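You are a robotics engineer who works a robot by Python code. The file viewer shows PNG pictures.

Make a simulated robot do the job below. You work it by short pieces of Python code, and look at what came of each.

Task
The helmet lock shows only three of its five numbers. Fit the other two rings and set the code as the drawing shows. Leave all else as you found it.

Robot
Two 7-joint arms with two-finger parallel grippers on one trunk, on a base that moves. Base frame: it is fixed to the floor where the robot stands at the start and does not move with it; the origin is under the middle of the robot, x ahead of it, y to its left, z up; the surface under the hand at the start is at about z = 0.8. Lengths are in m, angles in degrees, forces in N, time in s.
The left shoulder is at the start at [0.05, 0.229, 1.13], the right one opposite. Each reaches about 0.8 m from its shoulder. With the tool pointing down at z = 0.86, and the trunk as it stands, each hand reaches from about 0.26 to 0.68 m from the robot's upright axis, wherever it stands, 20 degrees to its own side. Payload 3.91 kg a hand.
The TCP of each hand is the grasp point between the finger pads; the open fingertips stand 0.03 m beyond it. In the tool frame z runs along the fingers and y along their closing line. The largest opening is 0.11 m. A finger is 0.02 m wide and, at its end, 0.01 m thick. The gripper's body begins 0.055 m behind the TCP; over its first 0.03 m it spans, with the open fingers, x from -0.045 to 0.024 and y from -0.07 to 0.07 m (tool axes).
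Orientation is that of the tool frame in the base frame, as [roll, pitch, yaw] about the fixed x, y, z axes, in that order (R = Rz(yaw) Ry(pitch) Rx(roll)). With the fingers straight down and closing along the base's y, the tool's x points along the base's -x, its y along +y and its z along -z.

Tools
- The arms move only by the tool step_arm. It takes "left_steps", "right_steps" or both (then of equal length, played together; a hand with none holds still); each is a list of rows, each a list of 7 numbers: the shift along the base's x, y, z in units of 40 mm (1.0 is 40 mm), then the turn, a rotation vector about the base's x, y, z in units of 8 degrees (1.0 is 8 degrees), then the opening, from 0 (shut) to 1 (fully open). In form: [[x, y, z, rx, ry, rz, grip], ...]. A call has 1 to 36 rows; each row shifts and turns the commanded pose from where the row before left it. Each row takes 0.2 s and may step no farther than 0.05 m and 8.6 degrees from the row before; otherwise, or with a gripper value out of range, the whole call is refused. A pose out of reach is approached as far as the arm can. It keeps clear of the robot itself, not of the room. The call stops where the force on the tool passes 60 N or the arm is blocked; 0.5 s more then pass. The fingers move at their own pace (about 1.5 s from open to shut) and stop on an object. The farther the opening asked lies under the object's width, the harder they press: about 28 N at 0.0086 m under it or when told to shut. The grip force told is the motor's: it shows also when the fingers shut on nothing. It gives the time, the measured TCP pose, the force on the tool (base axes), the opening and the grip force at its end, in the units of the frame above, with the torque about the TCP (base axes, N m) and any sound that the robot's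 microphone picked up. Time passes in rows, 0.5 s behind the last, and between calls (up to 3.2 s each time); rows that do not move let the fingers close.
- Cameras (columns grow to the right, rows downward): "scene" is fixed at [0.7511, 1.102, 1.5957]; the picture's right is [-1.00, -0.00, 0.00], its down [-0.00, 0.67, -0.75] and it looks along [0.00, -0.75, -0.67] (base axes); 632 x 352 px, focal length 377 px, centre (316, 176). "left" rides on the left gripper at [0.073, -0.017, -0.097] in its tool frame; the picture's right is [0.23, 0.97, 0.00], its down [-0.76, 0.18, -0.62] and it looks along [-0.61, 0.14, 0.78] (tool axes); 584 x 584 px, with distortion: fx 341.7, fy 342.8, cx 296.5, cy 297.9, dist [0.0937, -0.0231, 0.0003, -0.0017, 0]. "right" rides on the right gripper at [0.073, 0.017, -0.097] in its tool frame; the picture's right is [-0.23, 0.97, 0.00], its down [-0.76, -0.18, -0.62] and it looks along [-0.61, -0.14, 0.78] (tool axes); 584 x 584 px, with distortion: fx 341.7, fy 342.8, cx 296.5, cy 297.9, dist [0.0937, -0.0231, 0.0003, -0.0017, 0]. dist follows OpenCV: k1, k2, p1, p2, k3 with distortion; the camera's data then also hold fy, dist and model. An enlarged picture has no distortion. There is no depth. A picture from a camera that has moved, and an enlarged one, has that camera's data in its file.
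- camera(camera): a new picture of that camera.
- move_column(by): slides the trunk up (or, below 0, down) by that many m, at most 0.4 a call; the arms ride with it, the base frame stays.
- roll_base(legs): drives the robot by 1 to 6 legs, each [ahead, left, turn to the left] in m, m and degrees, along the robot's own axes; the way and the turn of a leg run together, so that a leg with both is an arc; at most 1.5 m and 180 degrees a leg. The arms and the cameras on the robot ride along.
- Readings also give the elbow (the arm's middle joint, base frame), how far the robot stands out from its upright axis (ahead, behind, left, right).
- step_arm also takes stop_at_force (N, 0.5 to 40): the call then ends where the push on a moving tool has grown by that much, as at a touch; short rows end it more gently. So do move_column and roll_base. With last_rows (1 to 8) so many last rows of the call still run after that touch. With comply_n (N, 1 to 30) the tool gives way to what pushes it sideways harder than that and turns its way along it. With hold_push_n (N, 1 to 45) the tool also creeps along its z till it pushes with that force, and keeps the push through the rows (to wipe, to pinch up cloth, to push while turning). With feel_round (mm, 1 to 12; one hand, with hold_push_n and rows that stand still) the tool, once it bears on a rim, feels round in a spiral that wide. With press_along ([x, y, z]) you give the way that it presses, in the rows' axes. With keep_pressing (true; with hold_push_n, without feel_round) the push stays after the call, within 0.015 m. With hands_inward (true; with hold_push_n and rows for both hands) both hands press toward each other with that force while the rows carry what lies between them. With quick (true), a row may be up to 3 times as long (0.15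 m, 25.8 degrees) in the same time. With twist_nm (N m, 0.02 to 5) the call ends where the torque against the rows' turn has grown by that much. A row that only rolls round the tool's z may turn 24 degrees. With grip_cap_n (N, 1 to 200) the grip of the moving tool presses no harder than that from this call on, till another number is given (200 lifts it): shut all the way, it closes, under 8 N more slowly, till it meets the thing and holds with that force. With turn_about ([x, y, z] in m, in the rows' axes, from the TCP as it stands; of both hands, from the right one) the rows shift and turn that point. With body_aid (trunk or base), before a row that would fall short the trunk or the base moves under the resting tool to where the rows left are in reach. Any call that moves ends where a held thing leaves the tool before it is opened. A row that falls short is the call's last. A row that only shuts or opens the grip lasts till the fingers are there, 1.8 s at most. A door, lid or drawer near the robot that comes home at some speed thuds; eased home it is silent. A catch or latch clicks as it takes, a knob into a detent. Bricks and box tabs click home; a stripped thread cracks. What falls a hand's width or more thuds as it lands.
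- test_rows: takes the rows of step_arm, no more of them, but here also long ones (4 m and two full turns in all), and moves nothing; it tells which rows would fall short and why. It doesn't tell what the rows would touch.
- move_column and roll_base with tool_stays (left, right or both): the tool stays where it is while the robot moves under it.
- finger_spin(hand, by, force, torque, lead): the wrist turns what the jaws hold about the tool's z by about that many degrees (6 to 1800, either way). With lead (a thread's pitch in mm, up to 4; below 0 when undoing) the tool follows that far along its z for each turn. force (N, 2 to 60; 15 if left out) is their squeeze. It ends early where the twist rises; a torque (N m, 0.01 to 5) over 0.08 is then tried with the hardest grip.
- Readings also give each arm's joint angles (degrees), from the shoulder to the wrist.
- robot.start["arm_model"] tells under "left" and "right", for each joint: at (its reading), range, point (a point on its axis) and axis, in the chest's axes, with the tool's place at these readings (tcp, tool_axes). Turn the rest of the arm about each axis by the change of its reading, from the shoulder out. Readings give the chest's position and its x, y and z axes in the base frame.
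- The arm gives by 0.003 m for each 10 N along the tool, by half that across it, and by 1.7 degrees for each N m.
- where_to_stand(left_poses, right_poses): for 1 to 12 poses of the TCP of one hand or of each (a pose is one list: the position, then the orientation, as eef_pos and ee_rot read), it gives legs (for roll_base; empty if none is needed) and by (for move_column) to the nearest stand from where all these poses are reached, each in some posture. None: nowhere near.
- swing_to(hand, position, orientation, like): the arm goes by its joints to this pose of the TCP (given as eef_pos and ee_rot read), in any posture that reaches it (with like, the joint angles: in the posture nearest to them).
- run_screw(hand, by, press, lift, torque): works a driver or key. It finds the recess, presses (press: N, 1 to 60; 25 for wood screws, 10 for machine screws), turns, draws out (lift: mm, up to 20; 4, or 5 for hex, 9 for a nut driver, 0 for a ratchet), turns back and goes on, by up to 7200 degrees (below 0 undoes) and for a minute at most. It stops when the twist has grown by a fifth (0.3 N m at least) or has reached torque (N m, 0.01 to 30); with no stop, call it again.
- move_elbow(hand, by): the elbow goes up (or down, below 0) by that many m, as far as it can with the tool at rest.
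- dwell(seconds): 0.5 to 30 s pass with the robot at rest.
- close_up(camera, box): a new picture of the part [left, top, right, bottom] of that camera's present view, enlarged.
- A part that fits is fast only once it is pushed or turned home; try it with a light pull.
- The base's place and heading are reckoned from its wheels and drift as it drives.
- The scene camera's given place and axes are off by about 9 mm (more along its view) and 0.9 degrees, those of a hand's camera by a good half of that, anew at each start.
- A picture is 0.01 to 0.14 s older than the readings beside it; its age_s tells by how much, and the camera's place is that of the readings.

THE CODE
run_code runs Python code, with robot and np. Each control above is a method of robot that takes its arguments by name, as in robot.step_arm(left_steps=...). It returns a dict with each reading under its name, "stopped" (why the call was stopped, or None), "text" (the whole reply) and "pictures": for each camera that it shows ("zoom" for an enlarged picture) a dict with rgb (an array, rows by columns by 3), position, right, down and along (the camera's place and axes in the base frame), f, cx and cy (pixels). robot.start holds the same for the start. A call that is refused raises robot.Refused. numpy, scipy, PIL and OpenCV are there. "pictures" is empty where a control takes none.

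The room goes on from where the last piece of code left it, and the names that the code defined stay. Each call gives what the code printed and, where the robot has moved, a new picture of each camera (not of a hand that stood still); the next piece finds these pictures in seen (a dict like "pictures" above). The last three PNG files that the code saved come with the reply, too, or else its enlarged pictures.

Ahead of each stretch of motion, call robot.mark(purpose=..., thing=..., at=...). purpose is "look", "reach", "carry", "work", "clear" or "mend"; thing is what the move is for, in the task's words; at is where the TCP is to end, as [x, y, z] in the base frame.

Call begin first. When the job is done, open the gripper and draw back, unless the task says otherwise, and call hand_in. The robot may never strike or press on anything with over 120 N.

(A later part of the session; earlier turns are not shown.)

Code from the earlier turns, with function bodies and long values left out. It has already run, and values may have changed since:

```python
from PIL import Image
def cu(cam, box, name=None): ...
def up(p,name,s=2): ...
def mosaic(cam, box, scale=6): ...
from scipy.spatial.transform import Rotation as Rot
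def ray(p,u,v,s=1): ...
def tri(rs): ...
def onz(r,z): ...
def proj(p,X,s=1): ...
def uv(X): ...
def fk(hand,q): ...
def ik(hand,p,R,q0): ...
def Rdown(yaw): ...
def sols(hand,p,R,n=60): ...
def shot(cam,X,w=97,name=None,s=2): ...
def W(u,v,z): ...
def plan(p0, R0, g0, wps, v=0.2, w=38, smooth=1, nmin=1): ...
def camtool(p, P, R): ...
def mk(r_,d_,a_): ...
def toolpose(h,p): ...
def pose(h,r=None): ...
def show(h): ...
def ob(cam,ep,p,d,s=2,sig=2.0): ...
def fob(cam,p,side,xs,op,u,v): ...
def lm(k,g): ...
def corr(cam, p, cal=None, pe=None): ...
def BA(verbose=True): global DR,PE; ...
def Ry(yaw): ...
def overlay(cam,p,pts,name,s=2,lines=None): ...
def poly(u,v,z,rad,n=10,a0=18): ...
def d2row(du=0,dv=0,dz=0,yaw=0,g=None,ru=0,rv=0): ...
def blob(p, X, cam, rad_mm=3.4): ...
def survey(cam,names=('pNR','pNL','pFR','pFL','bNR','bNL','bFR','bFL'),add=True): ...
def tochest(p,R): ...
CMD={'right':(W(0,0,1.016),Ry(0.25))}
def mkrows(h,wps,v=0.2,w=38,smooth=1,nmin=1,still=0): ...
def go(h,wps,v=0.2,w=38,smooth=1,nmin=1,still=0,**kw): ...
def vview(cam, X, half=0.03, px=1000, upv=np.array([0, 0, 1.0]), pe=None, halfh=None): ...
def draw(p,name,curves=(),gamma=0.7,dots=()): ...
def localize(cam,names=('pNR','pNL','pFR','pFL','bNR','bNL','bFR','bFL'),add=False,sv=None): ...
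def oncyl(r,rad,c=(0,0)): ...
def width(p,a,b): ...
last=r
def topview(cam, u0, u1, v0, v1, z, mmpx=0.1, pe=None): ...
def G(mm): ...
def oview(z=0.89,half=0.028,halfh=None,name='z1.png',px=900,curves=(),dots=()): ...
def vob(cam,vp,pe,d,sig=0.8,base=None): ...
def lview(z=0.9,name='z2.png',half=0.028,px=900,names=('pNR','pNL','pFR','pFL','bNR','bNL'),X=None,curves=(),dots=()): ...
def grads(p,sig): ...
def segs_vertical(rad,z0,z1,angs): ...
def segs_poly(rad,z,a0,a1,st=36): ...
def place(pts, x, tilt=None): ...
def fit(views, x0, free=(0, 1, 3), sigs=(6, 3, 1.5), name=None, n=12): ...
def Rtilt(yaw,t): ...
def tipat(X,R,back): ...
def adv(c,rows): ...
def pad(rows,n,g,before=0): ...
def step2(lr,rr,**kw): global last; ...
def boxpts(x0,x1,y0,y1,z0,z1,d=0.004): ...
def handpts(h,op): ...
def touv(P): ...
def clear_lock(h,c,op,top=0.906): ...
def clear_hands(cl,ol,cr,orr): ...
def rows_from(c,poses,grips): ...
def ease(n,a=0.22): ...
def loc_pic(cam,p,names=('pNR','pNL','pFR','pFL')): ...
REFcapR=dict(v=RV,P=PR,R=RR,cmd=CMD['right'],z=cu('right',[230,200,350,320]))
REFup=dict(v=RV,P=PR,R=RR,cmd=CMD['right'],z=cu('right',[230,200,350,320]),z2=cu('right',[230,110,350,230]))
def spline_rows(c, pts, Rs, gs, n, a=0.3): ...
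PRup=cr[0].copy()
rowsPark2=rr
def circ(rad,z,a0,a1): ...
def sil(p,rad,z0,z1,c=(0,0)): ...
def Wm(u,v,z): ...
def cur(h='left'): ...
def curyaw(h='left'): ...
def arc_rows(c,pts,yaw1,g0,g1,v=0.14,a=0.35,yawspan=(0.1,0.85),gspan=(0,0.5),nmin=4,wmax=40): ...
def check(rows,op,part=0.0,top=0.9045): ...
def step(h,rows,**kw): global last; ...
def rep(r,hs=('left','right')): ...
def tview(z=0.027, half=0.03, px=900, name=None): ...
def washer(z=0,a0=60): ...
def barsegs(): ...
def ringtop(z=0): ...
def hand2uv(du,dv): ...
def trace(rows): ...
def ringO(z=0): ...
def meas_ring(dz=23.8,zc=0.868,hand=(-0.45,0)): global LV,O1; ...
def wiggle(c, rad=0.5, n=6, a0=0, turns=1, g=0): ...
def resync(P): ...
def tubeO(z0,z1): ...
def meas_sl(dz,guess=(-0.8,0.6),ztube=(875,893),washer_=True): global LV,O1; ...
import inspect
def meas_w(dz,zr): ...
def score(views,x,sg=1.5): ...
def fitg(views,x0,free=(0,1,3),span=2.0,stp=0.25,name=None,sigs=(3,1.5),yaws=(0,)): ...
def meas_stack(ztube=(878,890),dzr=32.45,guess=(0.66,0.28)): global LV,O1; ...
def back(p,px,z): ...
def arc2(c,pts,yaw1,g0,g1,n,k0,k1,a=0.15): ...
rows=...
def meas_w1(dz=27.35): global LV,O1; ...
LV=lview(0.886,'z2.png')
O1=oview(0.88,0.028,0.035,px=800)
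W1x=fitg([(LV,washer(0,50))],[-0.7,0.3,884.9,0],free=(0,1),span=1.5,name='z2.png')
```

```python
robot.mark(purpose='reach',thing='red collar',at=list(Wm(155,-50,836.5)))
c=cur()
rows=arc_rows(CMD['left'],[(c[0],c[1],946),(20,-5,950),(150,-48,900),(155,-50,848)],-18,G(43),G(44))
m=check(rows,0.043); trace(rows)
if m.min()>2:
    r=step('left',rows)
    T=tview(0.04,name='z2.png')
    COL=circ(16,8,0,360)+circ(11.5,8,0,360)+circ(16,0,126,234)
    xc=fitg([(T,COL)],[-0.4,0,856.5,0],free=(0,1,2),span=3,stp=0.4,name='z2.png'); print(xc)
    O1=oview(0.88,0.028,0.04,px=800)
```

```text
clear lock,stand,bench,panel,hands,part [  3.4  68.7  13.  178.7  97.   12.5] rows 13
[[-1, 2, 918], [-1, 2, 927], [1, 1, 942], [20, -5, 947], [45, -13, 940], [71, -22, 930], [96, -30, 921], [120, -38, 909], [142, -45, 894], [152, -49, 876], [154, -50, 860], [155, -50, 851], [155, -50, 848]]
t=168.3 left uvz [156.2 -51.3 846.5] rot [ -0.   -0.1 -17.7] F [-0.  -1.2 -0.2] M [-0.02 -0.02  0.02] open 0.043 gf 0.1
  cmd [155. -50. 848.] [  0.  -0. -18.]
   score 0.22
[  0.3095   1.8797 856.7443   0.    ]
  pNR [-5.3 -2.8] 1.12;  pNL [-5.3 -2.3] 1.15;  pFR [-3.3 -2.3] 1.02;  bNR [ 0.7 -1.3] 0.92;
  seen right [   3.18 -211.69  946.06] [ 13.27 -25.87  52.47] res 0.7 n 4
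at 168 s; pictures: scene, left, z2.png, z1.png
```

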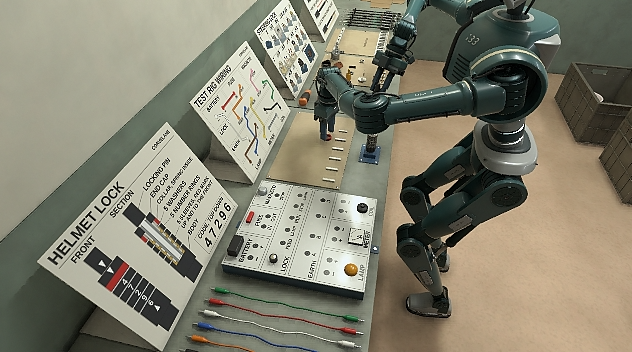

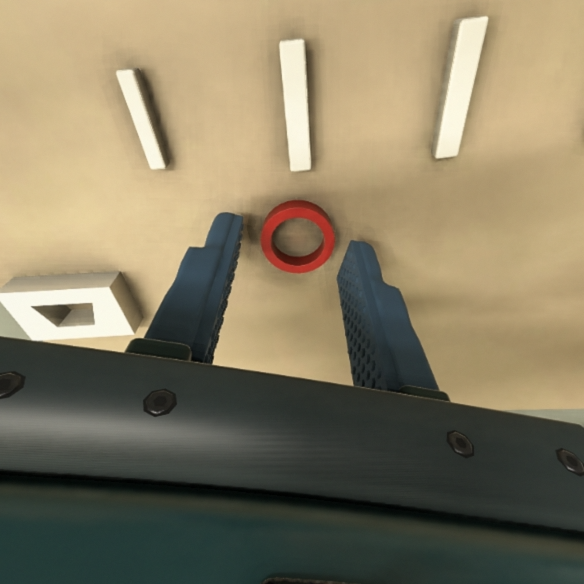

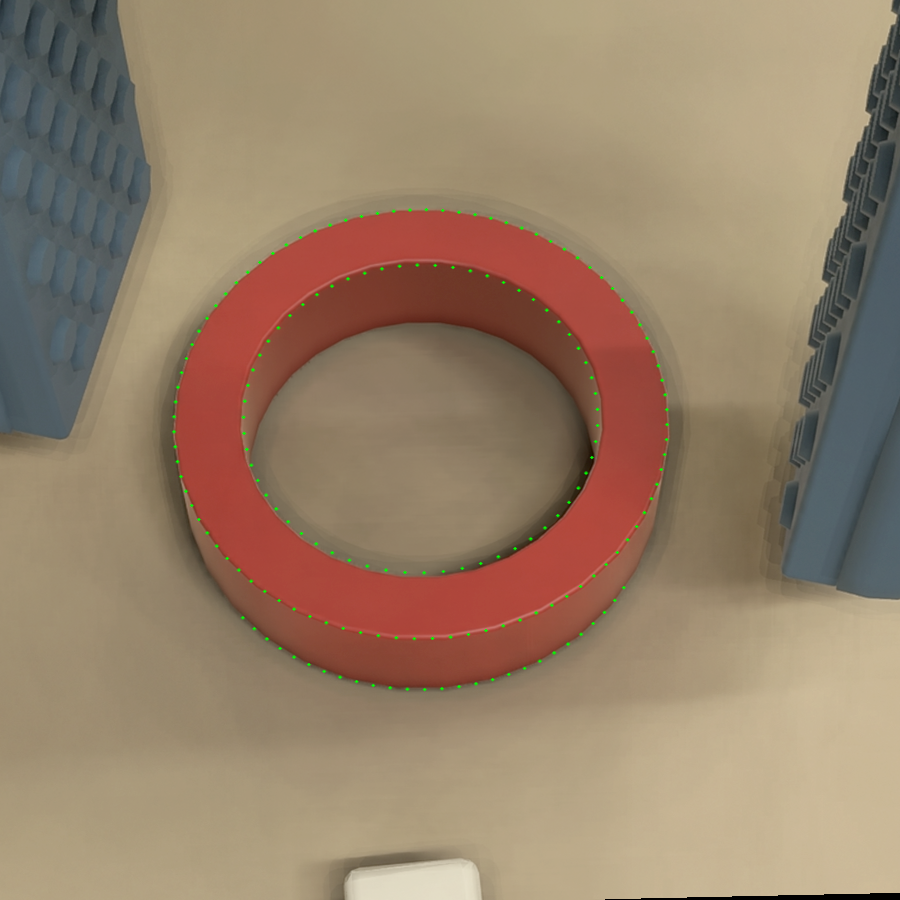

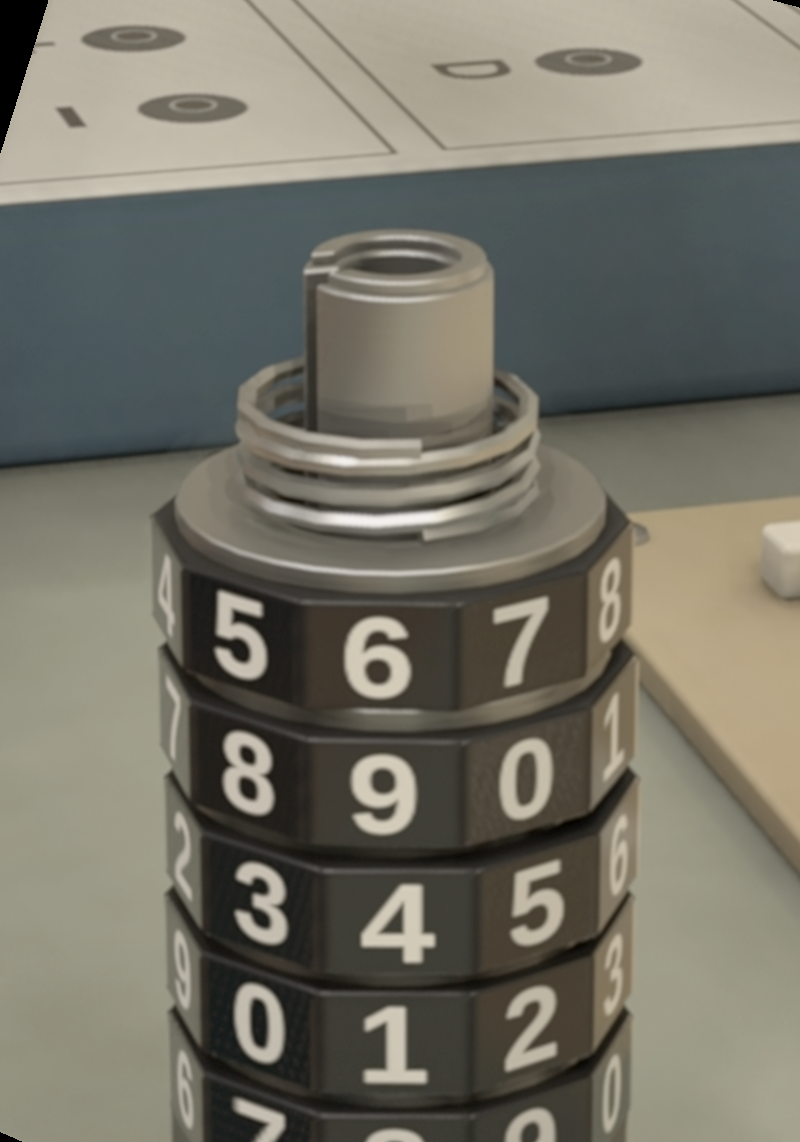

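```python
rows=[d2row(0.3,0.95,-4.4,g=G(43)),d2row(0.2,0.75,-4.5,g=G(40)),d2row(dz=-2.2,g=G(37)),d2row(g=G(35))]+[d2row(g=0)]*4
r=step('left',rows,grip_cap_n=14)
T=tview(0.027,name='z2.png')
COL=circ(16,8,0,54)+circ(16,8,96,234)+circ(16,8,288,360)+circ(11.7,8,0,360)+circ(16,0,126,234)
xc=fitg([(T,COL)],[-0.3,0,867.8,0],free=(0,1,2),span=1.25,name='z2.png',sigs=(2,1.2)); print(xc)
```

```text
t=170.5 left uvz [157.3 -49.7 836.4] rot [ -0.    0.  -17.7] F [ 0.2 -0.5 -0.7] M [-0.03 -0.03 -0.02] open 0.0308 gf 13.7
  cmd [155.5 -48.3 836.9] [  0.  -0. -18.]
   score 0.26
[ -0.4794   0.2334 867.3454   0.    ]
at 171 s; pictures: scene, left, z2.png
```

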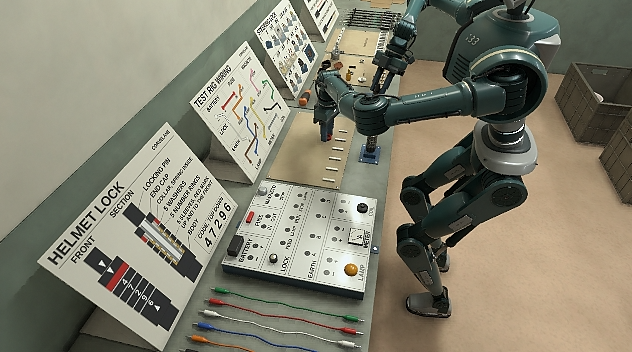

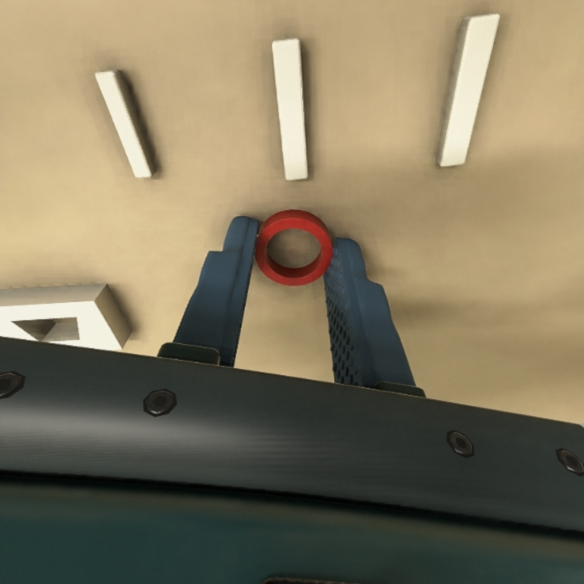

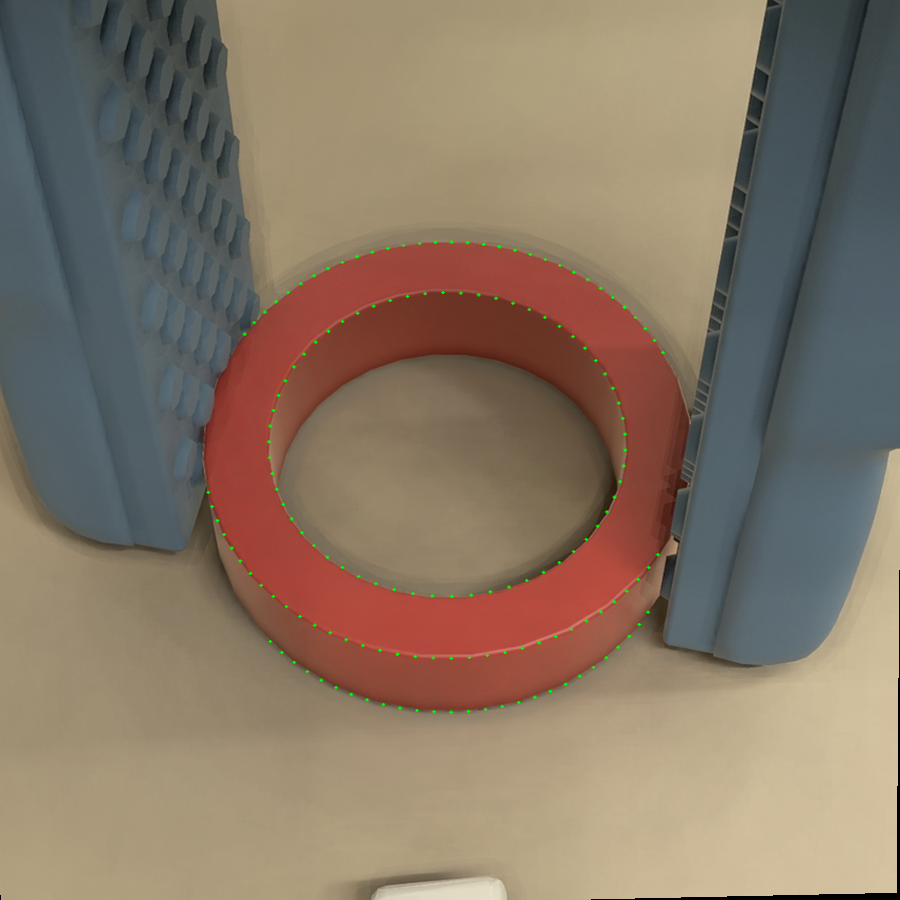

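```python
robot.mark(purpose='carry',thing='red collar onto the lock',at=list(Wm(-1.3,1.1,918)))
c=cur()
rows=arc_rows(CMD['left'],[(c[0],c[1],880),(100,-30,950),(-1.3,1.1,958),(-1.3,1.1,939)],-18,0,0,v=0.14)
rows+=[d2row(dz=-3,g=0),d2row(dz=-4,g=0),d2row(dz=-2.8,g=0),d2row(dz=-1.2,g=0)]
m=check(rows,0.0308,part=0.003); trace(rows)
r=step('left',rows)
def meas_c(dz=32.65):
    global LV,O1
    LV=lview(0.892,'z2.png'); O1=oview(0.885,0.028,0.035,px=800); h=uv(LV['P'])*1000
    xc=fit([(LV,circ(16,8,20,54)+circ(16,8,96,234)+circ(16,8,288,340)+circ(11.7,8,50,310)+circ(16,0,126,234))],[h[0]-0.48,h[1]+0.23,h[2]-dz,0],free=(0,1),sigs=(2,1.2),name='z2.png'); print('collar L',xc)
meas_c()
```

```text
clear lock,stand,bench,panel,hands,part [  0.   79.    5.1 187.9  96.3  17.4] rows 17
[[156, -48, 840], [156, -48, 850], [155, -48, 866], [147, -46, 886], [132, -41, 910], [113, -34, 930], [89, -27, 945], [62, -18, 952], [35, -10, 955], [14, -4, 955], [-1, 1, 952], [-1, 1, 942], [-1, 1, 939], [-1, 1, 936], [-1, 1, 932], [-1, 1, 929], [-1, 1, 928]]
t=174.3 left uvz [ -0.3  -0.6 927.7] rot [ -0.    0.  -17.7] F [-0.7 -0.2 -0.2] M [0.   0.   0.01] open 0.0308 gf 13.6
  cmd [ -1.3   1.1 928. ] [  0.  -0. -18.]
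  pNR [11.3 -2. ] 1.05;  pNL [10.8 -2.1] 1.05;  pFR [ 9.4 -3. ] 0.97;  pFL [ 9.4 -1.9] 0.99;  bNR [ 9.4 -1.3] 1.03;  bNL [ 9.1 -2.4] 1.1;
  seen left [ -0.37  -0.5  927.39] [ -0.03  -0.17 -17.87] res 1.0 n 6
  pNR [-5.  -3.5] 1.12;  pNL [-5.1 -2.9] 1.15;  pFR [-3.2 -3. ] 1.02;  bNR [ 1.1 -2. ] 0.92;
  seen right [   3.11 -211.74  946.04] [ 13.27 -25.87  52.47] res 0.7 n 4
collar L [ -0.7604  -0.3134 894.7399   0.    ]
at 174 s; pictures: scene, left, z1.png, z2.png
```

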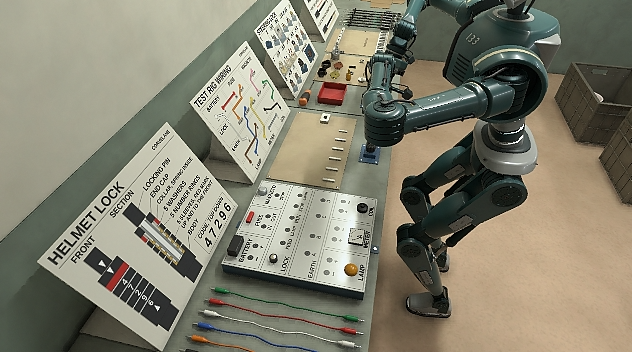

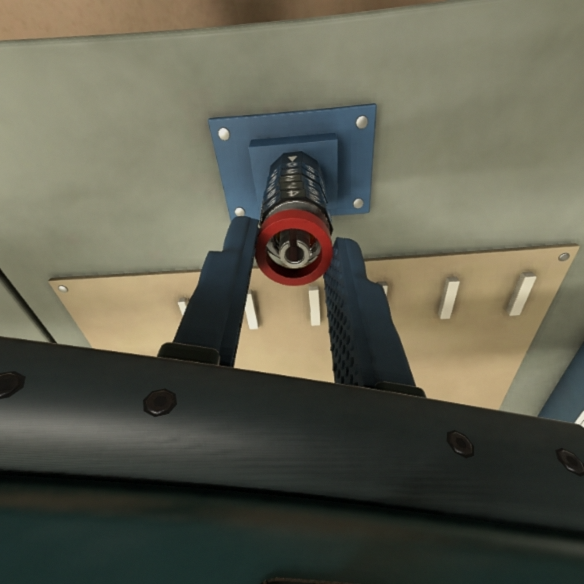

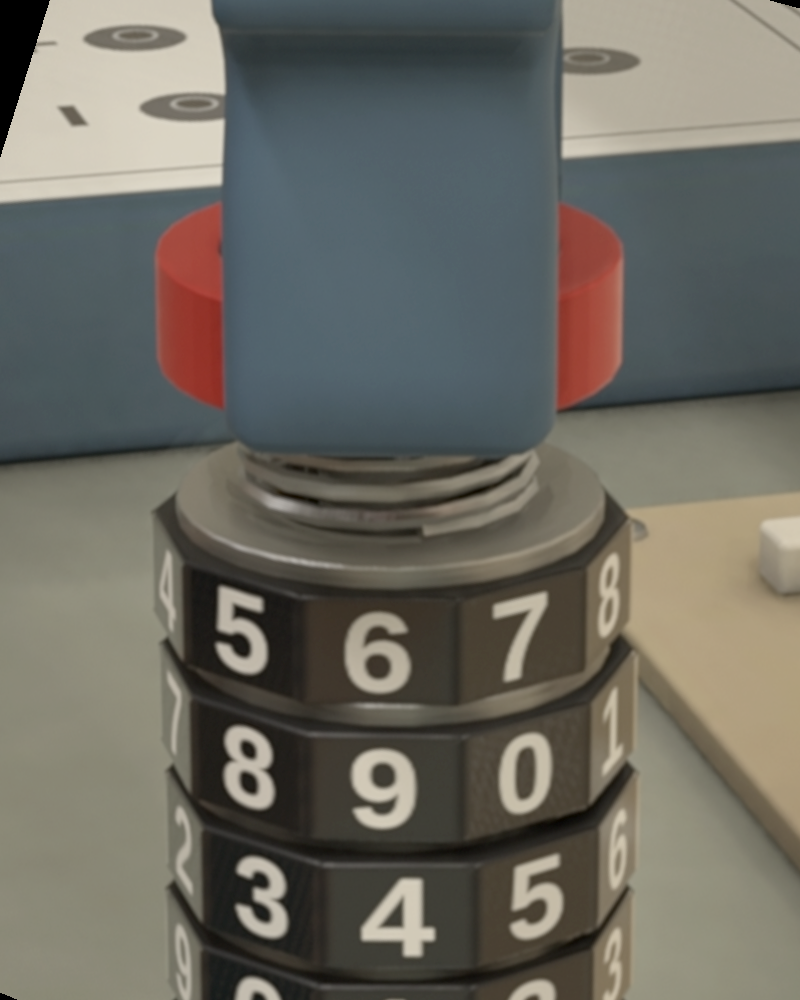

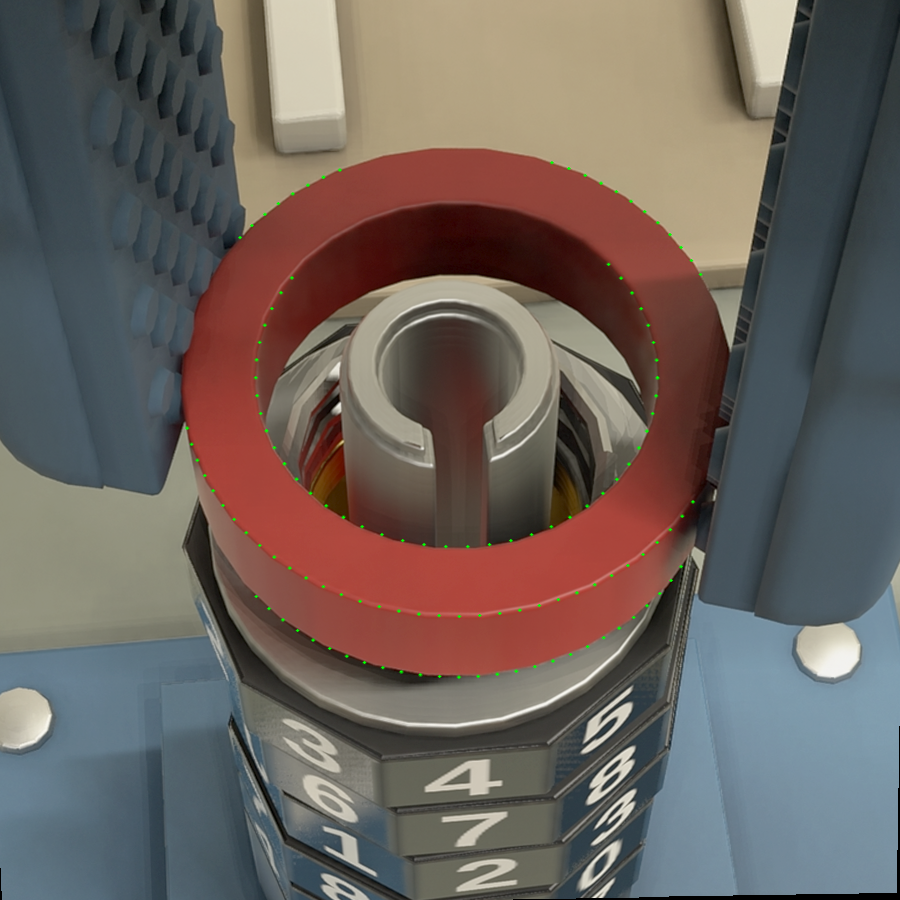

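```python
r=step('left',[d2row(0.15,0.45,-1.6,g=0)]+[d2row(dz=-2.2,g=0)]*3+[d2row(dz=-1.0,g=0)]*3,stop_at_force=2.5)
meas_c()
```

```text
t=176.1 left uvz [ -0.2   0.6 918.1] rot [ -0.    0.  -17.7] F [ 0.8 -0.2  1.5] M [ 0.04 -0.01 -0.01] open 0.0308 gf 13.6
  cmd [ -1.15   1.55 916.8 ] [  0.  -0. -18.]
  pNR [-1.2  8.5] 1.05;  pNL [0.4 8.2] 1.05;  pFL [0.7 8. ] 1.0;  bNR [-0.7  7.8] 1.02;  bNL [4.4 7.5] 1.11;
  seen left [  0.03   0.29 916.95] [ -0.03  -0.13 -17.87] res 0.2 n 5
  pNR [-4.7 -3. ] 1.12;  pNL [-4.8 -2.5] 1.16;  pFR [-2.9 -2.4] 1.02;  bNR [ 1.3 -1.3] 0.93;
  seen right [   3.12 -211.76  946.07] [ 13.27 -25.87  52.46] res 0.7 n 4
collar L [ -0.3595   0.5085 884.3031   0.    ]
at 176 s; pictures: scene, left, z1.png, z2.png
```

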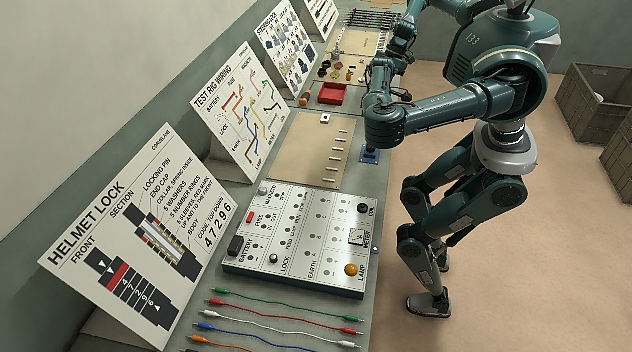

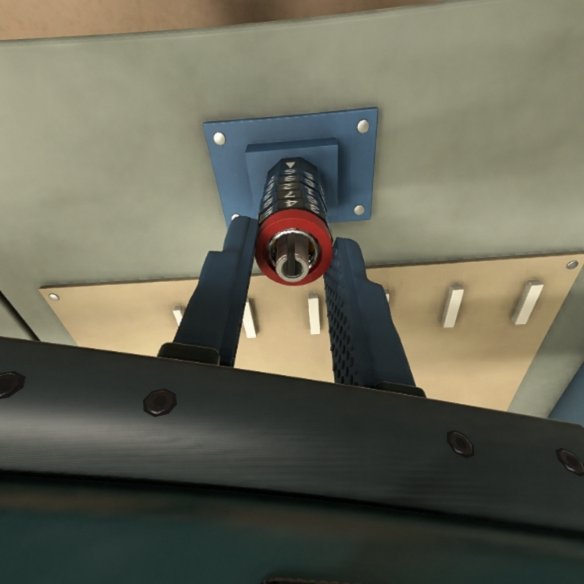

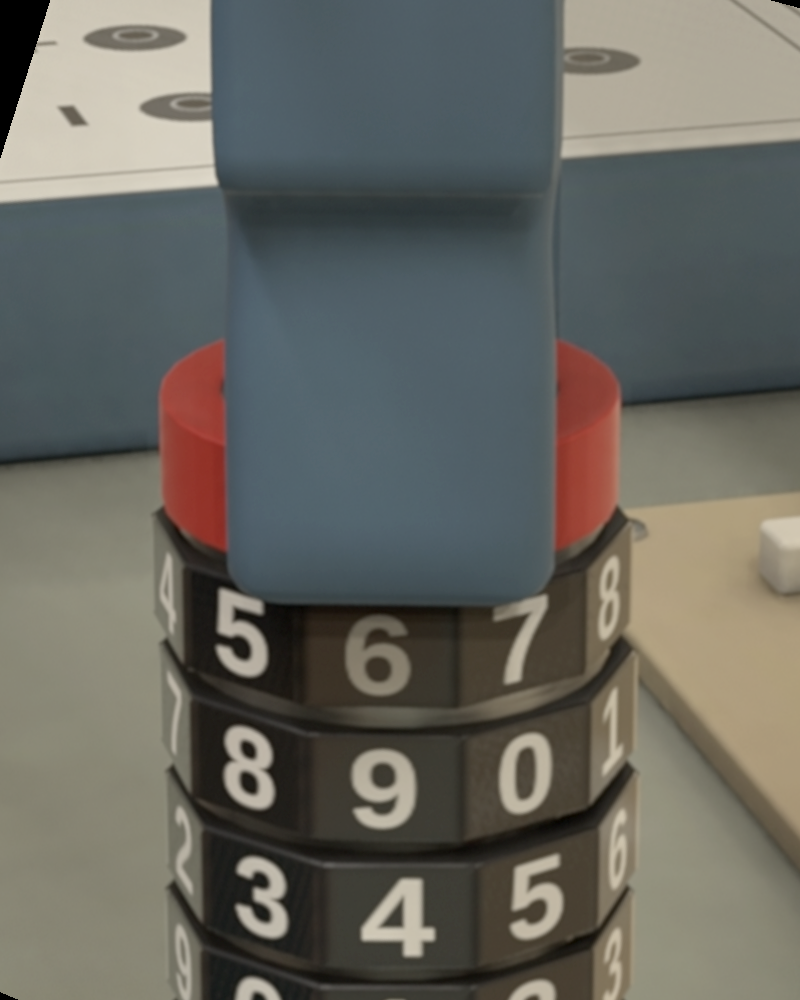

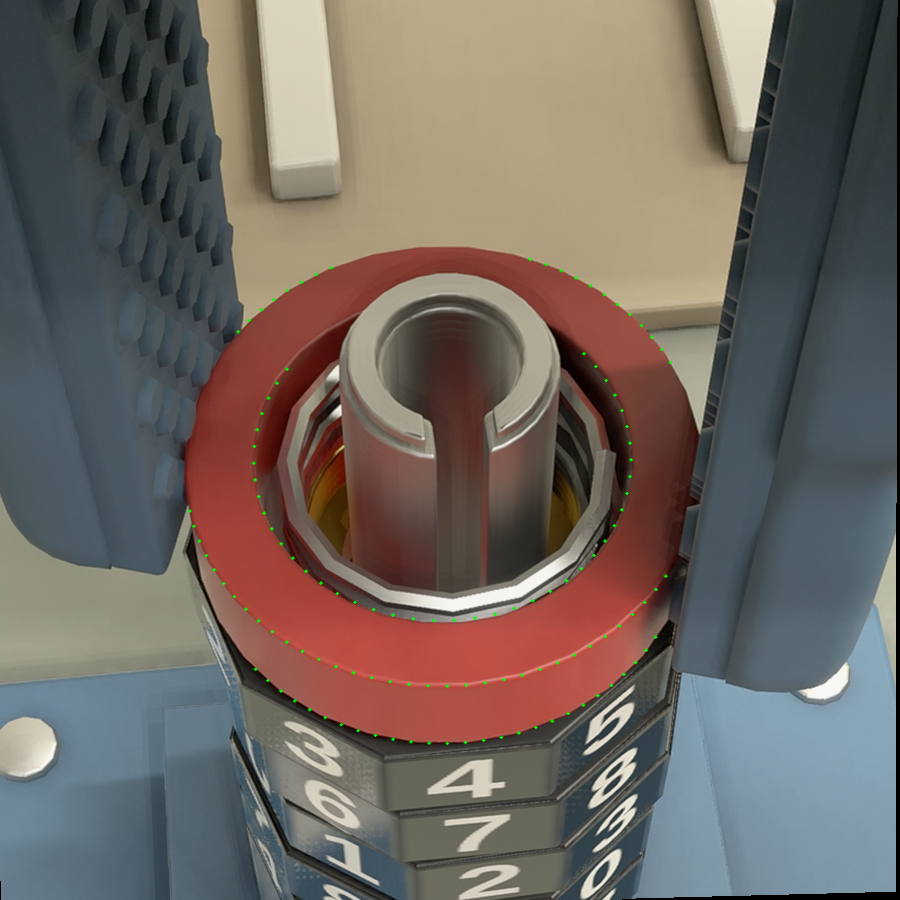

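```python
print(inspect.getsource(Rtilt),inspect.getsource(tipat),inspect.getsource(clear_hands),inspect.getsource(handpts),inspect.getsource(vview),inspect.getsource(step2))
def desc(o,d=0):
    if isinstance(o,dict): return {k:desc(v,d+1) for k,v in o.items()} if d<2 else 'dict'
    if isinstance(o,np.ndarray): return o.shape if o.size>8 else np.round(o,4)
    if isinstance(o,(list,tuple)): return [desc(v,d+1) for v in o][:8]
    return type(o).__name__
print('REFcapR',desc(REFcapR)); print('REFup',desc(REFup)); print('PRup',desc(PRup))
print(np.round(np.array(rowsPark2),2))
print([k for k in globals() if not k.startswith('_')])
```

```text
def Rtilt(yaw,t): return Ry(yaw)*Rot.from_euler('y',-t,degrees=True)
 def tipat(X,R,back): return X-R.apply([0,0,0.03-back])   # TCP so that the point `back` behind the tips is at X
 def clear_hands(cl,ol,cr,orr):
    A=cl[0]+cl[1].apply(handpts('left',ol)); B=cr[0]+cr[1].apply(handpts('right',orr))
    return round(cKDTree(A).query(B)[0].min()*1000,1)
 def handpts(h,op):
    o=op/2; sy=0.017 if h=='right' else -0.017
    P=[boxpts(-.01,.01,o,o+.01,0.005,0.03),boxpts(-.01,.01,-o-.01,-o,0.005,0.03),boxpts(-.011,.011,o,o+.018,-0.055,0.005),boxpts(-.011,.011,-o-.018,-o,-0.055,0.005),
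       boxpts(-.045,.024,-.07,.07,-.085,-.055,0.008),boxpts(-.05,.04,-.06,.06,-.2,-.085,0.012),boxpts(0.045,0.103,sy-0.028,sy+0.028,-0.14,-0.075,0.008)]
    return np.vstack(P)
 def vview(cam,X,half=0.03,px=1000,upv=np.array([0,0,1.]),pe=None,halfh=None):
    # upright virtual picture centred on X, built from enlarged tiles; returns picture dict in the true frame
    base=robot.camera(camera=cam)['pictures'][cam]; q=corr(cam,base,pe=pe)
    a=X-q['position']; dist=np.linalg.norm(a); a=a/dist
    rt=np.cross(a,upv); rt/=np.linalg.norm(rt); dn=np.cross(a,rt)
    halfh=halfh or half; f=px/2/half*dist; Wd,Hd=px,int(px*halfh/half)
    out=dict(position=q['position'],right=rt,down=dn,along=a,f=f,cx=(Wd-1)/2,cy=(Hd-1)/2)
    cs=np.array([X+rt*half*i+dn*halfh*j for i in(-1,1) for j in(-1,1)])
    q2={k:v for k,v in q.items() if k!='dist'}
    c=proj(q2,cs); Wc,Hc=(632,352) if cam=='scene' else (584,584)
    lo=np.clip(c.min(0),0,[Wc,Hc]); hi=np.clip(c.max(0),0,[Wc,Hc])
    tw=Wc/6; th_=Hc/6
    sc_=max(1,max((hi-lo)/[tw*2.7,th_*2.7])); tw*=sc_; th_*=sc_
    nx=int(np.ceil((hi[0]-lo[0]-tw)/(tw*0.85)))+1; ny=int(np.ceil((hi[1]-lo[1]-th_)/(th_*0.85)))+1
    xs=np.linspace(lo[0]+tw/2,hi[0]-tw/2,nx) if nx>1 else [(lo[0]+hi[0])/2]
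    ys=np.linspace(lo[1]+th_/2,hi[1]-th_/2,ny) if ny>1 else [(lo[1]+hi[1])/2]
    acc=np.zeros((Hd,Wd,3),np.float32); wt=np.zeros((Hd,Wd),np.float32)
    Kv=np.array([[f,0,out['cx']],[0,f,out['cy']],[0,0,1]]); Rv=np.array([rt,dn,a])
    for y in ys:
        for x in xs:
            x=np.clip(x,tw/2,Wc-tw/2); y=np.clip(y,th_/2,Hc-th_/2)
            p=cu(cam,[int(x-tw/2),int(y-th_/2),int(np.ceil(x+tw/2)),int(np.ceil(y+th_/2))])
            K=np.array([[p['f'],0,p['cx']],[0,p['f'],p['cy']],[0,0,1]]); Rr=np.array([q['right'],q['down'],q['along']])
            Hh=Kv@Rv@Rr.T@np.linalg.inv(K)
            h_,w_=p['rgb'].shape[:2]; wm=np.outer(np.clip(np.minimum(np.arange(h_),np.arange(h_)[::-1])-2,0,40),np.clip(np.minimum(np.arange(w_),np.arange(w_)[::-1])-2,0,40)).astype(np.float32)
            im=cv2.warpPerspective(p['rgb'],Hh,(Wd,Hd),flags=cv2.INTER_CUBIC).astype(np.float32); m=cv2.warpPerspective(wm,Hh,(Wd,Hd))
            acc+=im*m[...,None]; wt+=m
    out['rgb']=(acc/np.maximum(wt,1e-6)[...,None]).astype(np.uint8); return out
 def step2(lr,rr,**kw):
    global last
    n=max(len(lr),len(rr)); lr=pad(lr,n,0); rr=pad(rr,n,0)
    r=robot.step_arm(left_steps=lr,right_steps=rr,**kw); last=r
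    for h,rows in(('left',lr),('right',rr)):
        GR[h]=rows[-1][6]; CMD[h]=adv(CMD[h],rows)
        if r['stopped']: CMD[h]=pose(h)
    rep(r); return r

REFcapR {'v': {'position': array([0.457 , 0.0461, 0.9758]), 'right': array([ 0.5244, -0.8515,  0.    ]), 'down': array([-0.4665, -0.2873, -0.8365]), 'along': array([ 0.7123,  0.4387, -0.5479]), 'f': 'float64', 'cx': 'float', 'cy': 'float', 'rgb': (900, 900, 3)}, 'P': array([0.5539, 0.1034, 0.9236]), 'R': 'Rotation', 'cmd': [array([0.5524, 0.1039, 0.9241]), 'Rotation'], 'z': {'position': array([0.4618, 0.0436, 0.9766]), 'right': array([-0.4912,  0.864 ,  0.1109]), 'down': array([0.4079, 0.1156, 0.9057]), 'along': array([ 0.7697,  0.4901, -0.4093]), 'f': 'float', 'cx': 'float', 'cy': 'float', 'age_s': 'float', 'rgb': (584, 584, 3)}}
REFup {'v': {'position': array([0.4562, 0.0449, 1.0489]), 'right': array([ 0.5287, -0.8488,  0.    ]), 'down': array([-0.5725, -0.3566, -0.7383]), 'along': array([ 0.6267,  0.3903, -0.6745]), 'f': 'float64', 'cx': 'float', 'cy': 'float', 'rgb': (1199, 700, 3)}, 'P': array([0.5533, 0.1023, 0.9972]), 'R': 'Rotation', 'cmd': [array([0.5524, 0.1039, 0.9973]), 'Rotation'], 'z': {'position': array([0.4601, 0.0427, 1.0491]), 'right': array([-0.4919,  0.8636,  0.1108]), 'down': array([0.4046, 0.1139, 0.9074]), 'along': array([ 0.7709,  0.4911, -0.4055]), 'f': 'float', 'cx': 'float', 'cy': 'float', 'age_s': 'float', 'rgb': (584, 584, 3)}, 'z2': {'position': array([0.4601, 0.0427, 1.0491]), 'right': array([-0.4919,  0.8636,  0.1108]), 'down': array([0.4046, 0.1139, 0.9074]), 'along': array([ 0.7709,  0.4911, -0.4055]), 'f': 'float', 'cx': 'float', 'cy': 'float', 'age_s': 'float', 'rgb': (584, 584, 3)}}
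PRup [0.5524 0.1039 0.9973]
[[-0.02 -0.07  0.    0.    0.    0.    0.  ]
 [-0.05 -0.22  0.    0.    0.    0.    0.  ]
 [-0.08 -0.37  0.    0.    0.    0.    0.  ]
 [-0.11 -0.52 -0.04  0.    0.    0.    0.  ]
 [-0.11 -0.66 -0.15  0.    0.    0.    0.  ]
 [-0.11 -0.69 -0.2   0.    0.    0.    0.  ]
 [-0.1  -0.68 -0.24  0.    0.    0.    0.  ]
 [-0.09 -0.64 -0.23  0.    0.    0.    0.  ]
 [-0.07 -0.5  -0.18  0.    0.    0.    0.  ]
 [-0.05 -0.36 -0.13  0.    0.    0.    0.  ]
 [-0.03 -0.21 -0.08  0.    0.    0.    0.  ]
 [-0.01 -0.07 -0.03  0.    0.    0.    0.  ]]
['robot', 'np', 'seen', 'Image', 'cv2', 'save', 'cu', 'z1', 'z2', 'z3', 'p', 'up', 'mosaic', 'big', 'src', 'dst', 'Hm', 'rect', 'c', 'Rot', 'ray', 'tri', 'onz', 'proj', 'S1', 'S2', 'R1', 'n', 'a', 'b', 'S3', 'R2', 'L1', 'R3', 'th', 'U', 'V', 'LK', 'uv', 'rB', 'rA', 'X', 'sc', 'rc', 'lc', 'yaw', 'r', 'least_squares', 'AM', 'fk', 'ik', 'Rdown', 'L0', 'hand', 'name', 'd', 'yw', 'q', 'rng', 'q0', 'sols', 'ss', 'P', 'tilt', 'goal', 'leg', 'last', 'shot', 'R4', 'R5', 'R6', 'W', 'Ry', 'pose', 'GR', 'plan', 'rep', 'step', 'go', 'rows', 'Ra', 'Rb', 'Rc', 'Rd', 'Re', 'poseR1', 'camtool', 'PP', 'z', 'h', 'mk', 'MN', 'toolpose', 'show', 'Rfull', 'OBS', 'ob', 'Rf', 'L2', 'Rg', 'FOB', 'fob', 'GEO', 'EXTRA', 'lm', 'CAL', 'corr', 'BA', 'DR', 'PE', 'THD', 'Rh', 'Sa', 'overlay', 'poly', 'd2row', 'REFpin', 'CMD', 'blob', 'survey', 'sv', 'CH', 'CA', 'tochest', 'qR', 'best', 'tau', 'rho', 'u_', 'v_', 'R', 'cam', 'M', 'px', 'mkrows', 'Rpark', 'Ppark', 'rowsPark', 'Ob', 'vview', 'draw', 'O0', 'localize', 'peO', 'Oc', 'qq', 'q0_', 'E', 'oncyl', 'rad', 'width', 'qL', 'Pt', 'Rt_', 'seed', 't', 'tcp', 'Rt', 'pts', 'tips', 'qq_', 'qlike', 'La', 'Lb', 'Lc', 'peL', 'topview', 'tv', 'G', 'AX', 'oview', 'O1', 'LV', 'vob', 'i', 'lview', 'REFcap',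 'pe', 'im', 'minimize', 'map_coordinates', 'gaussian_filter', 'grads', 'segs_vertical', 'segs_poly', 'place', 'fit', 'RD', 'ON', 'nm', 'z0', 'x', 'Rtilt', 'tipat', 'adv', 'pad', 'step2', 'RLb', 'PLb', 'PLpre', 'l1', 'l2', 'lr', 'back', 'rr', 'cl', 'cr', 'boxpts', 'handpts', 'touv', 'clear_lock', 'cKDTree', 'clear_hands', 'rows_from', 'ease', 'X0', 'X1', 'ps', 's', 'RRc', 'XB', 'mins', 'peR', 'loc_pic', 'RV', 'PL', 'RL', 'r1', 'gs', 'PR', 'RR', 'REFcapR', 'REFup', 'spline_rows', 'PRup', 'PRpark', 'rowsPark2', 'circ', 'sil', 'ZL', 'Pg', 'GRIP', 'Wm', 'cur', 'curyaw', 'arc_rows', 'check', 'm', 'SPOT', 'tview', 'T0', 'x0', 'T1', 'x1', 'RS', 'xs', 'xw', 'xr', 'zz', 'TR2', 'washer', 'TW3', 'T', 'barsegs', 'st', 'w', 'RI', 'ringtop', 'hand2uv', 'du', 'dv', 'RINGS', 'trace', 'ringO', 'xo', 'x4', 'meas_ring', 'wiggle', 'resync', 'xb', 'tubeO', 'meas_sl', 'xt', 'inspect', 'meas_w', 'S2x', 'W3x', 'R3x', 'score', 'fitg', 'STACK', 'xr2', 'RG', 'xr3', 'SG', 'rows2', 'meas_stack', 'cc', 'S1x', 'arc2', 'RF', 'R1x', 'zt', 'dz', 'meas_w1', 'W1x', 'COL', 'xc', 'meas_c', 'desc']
at 176 s; pictures: none, as the robot has not moved
```

```python
Image.fromarray(REFup['v']['rgb']).save('z1.png')
Image.fromarray(REFcapR['v']['rgb']).save('z2.png')
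def rview(z=0.935,half=0.03,halfh=0.052,px=700,name=None,ref=REFup):
    # what hangs in the right hand, as if the hand stood at the saved pose
    base=robot.camera(camera='right')['pictures']['right']; P,R=toolpose('right',base)
    pe=np.r_[ref['P']-P,(ref['R']*R.inv()).as_rotvec()]
    v=ref['v']; 
    p=vview('right',W(0,0,z),half,px,pe=pe,halfh=halfh)
    if name: draw(p,name)
    return p
v=REFup['v']; a=v['along']; o=v['position']; t=-( (o-W(0,0,0))[:2]@a[:2])/(a[:2]@a[:2]); Xc=o+a*t; print(uv(Xc), 700/2/v['f']*t)
RN=rview(uv(Xc)[2],700/2/v['f']*t,1199/2/v['f']*t,name='z3.png')
```

```text
[ 0.    -0.     0.935] 0.034999999999999996
at 176 s; pictures: z1.png, z2.png, z3.png
```

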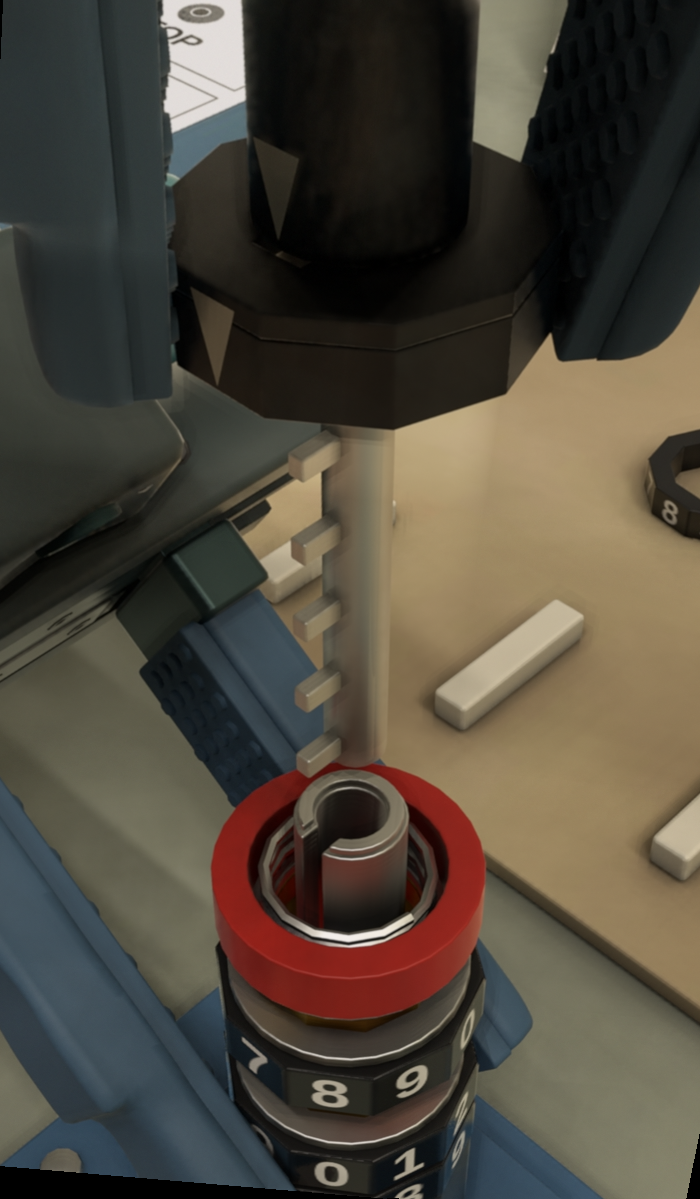

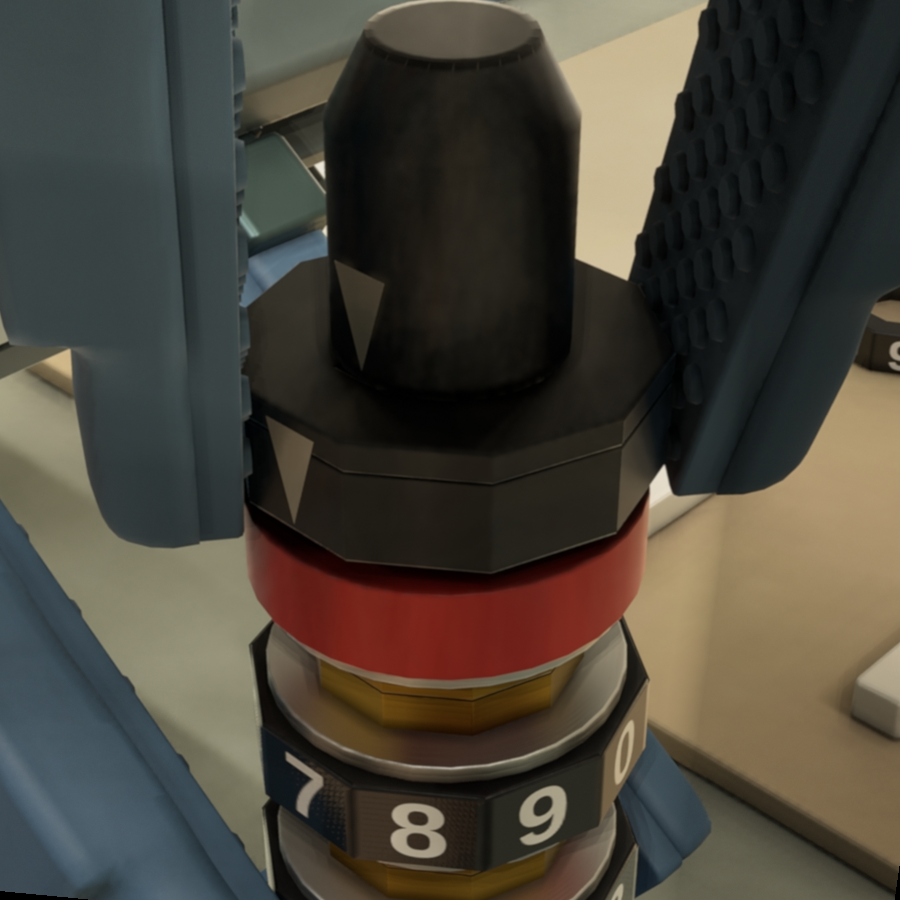

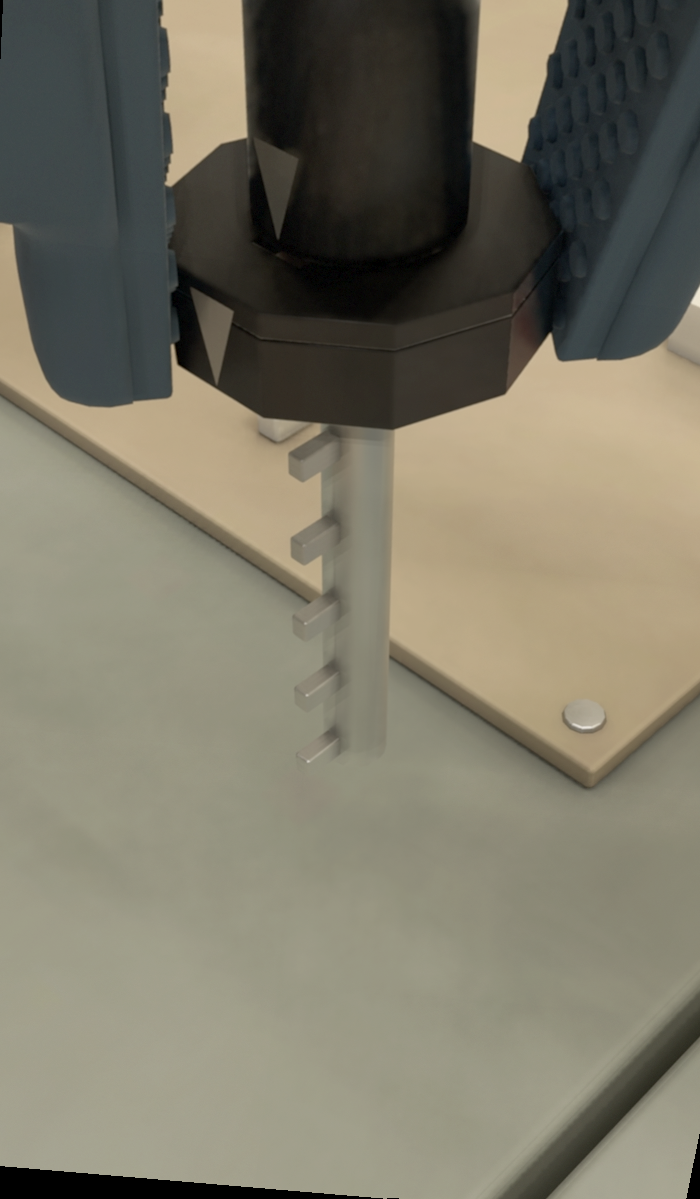

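```python
def campix(c,X,h='left'):
    sy=-1 if h=='left' else 1
    o=c[0]+c[1].apply([0.073,sy*0.017,-0.097]); d=c[1].inv().apply(X-o)
    rt=np.array([-sy*0.23,0.97,0]); dn=np.array([-0.76,-sy*0.18,-0.62]); al=np.array([-0.61,-sy*0.14,0.78])
    return np.array([296+342*(d@rt)/(d@al),298+342*(d@dn)/(d@al)]),o
cS=tuple(REFcapR['cmd']); cU=tuple(REFup['cmd']); out=[]
for yaw in (-18,-30,-40,-50):
  for t in (20,28,35):
    for u in (-90,-60,-30,0):
      for v in (90,110,130,150):
        for z in (915,935,955):
            c=(Wm(u,v,z),Rtilt(yaw,t))
            p1,o=campix(c,W(0,0,0.928)); p2,_=campix(c,W(0,0,0.83))
            if not(60<p1[0]<175 and p1[1]<335+p1[0]*0.14 and 40<p2[0] and p2[1]>30): continue
            cl_=min(clear_hands(c,0.043,cS,0.032),clear_hands(c,0.043,cU,0.032))
            if cl_<30: continue
            q=uv(o)*1000; out.append((yaw,t,u,v,z,cl_,round(np.degrees(np.arctan2(q[1],q[0]))),round(np.hypot(q[0],q[1])),round(q[2]),*np.round(p1)))
out.sort(key=lambda o:o[7]-1.5*o[6])
for o in out[:14]: print(o)
print(last['left_joint angles'] if 'left_joint angles' in last else [k for k in last])
```

```text
(-18, 28, -90, 110, 935, np.float64(31.5), 147, 237, 986, np.float64(145.0), np.float64(334.0))
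(-18, 28, -90, 110, 955, np.float64(33.2), 147, 237, 1006, np.float64(154.0), np.float64(306.0))
(-30, 28, 0, 130, 955, np.float64(37.0), 121, 199, 1006, np.float64(64.0), np.float64(256.0))
(-18, 35, -90, 110, 915, np.float64(39.5), 148, 243, 953, np.float64(143.0), np.float64(342.0))
(-18, 35, -90, 110, 935, np.float64(39.6), 148, 243, 973, np.float64(151.0), np.float64(313.0))
(-18, 35, -90, 110, 955, np.float64(41.7), 148, 243, 993, np.float64(158.0), np.float64(285.0))
(-30, 35, -60, 110, 955, np.float64(30.1), 138, 228, 993, np.float64(173.0), np.float64(282.0))
(-30, 35, 0, 130, 955, np.float64(37.5), 122, 204, 993, np.float64(67.0), np.float64(240.0))
(-18, 35, -60, 130, 955, np.float64(32.4), 139, 230, 993, np.float64(103.0), np.float64(265.0))
(-30, 28, -30, 130, 955, np.float64(31.0), 128, 217, 1006, np.float64(109.0), np.float64(283.0))
(-18, 20, -90, 130, 955, np.float64(34.4), 143, 241, 1021, np.float64(119.0), np.float64(330.0))
(-30, 35, -30, 130, 955, np.float64(34.0), 129, 222, 993, np.float64(113.0), np.float64(264.0))
(-40, 20, 0, 130, 935, np.float64(32.6), 116, 203, 1001, np.float64(82.0), np.float64(329.0))
(-40, 20, 0, 130, 955, np.float64(36.5), 116, 203, 1021, np.float64(96.0), np.float64(297.0))
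[82.9, 36.1, -91.7, 123.3, 81.8, -88.2, 70.1]
at 176 s; pictures: none, as the robot has not moved
```

```python
c0=CMD['left']; c=cur()
rel=[d2row(0,-0.1,0.4,g=G(33)),d2row(g=G(38)),d2row(g=G(43))]
cc=adv(c0,rel)
RT=Rtilt(-18,35); dR=(RT*cc[1].inv()).as_rotvec()
lr=spline_rows(cc,[Wm(c[0],c[1],946),Wm(-10,14,950),Wm(-75,120,945)],lambda t:Rot.from_rotvec(dR*np.clip((t-0.2)/0.8,0,1))*cc[1],lambda t:G(43),12,0.3)
rb=[[-w[0],-w[1],-w[2],0,0,0,0.0] for w in rowsPark2[::-1]]
k=7
L_=lr+[[0,0,0,0,0,0,G(43)]]*(k+len(rb)-len(lr)); R_=[[0,0,0,0,0,0,0.0]]*k+rb
cl,cr=cc,CMD['right']; o=[]
for a,b in zip(L_,R_):
    cl=adv(cl,[a]); cr=adv(cr,[b]); o.append((clear_hands(cl,0.043,cr,0.032),clear_lock('left',cl,0.043,0.9045)[0],*np.round(uv(cr[0])*1000)))
print(np.array(o)); print(uv(cr[0])*1000,uv(PRup)*1000, np.abs(np.array(lr)[:,3:6]).max()*8)
print(robot.test_rows(left_steps=rel+L_,right_steps=[[0,0,0,0,0,0,0.0]]*3+R_)['text'])
print(campix(cl,W(0,0,0.928)),campix(cl,W(0,0,0.82))[0], clear_hands(cl,0.043,cS,0.032))
print([ (j['range']) for j in robot.start['arm_model']['left']['joints']] if 'joints' in robot.start['arm_model']['left'] else robot.start['arm_model']['left'].keys())
```

```text
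[[  97.3    3.7    2.  -211.   946. ]
 [  96.8    3.6    2.  -211.   946. ]
 [  97.6    7.6    2.  -211.   946. ]
 [ 107.5   14.3    2.  -211.   946. ]
 [ 120.    15.8    2.  -211.   946. ]
 [ 134.1   21.     2.  -211.   946. ]
 [ 150.8   33.5    2.  -211.   946. ]
 [ 166.6   49.3    2.  -209.   948. ]
 [ 177.6   65.8    1.  -200.   951. ]
 [ 178.1   78.1   -0.  -186.   956. ]
 [ 167.9   85.5   -1.  -166.   963. ]
 [ 147.1   88.    -3.  -140.   972. ]
 [ 123.2   88.    -5.  -112.   982. ]
 [ 101.    88.    -6.   -84.   990. ]
 [  82.7   88.    -8.   -57.   996. ]
 [  68.4   88.    -8.   -36.   997. ]
 [  57.7   88.    -8.   -21.   997. ]
 [  51.3   88.    -8.   -12.   997. ]
 [  49.2   88.    -8.    -9.   997. ]]
[ -7.9367  -8.7852 997.3152] [ -7.9367  -8.7852 997.3152] 4.473892357658006
left hand would fall short: row 10, 11, 12, 13, 14 (row 10: joint 4 at its end (1 is at the shoulder); short by 0.016 m and 4.0 degrees; the last pose is in reach with the trunk moved by -0.25 m; with body_aid the robot looks for a place from which the rows are in reach)
(array([128.1578, 290.0149]), array([0.406 , 0.2876, 0.9826])) [168.8284 150.8165] 33.5
dict_keys(['at', 'range', 'point', 'axis', 'slides', 'tcp', 'tool_axes'])
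at 176 s; pictures: scene
```

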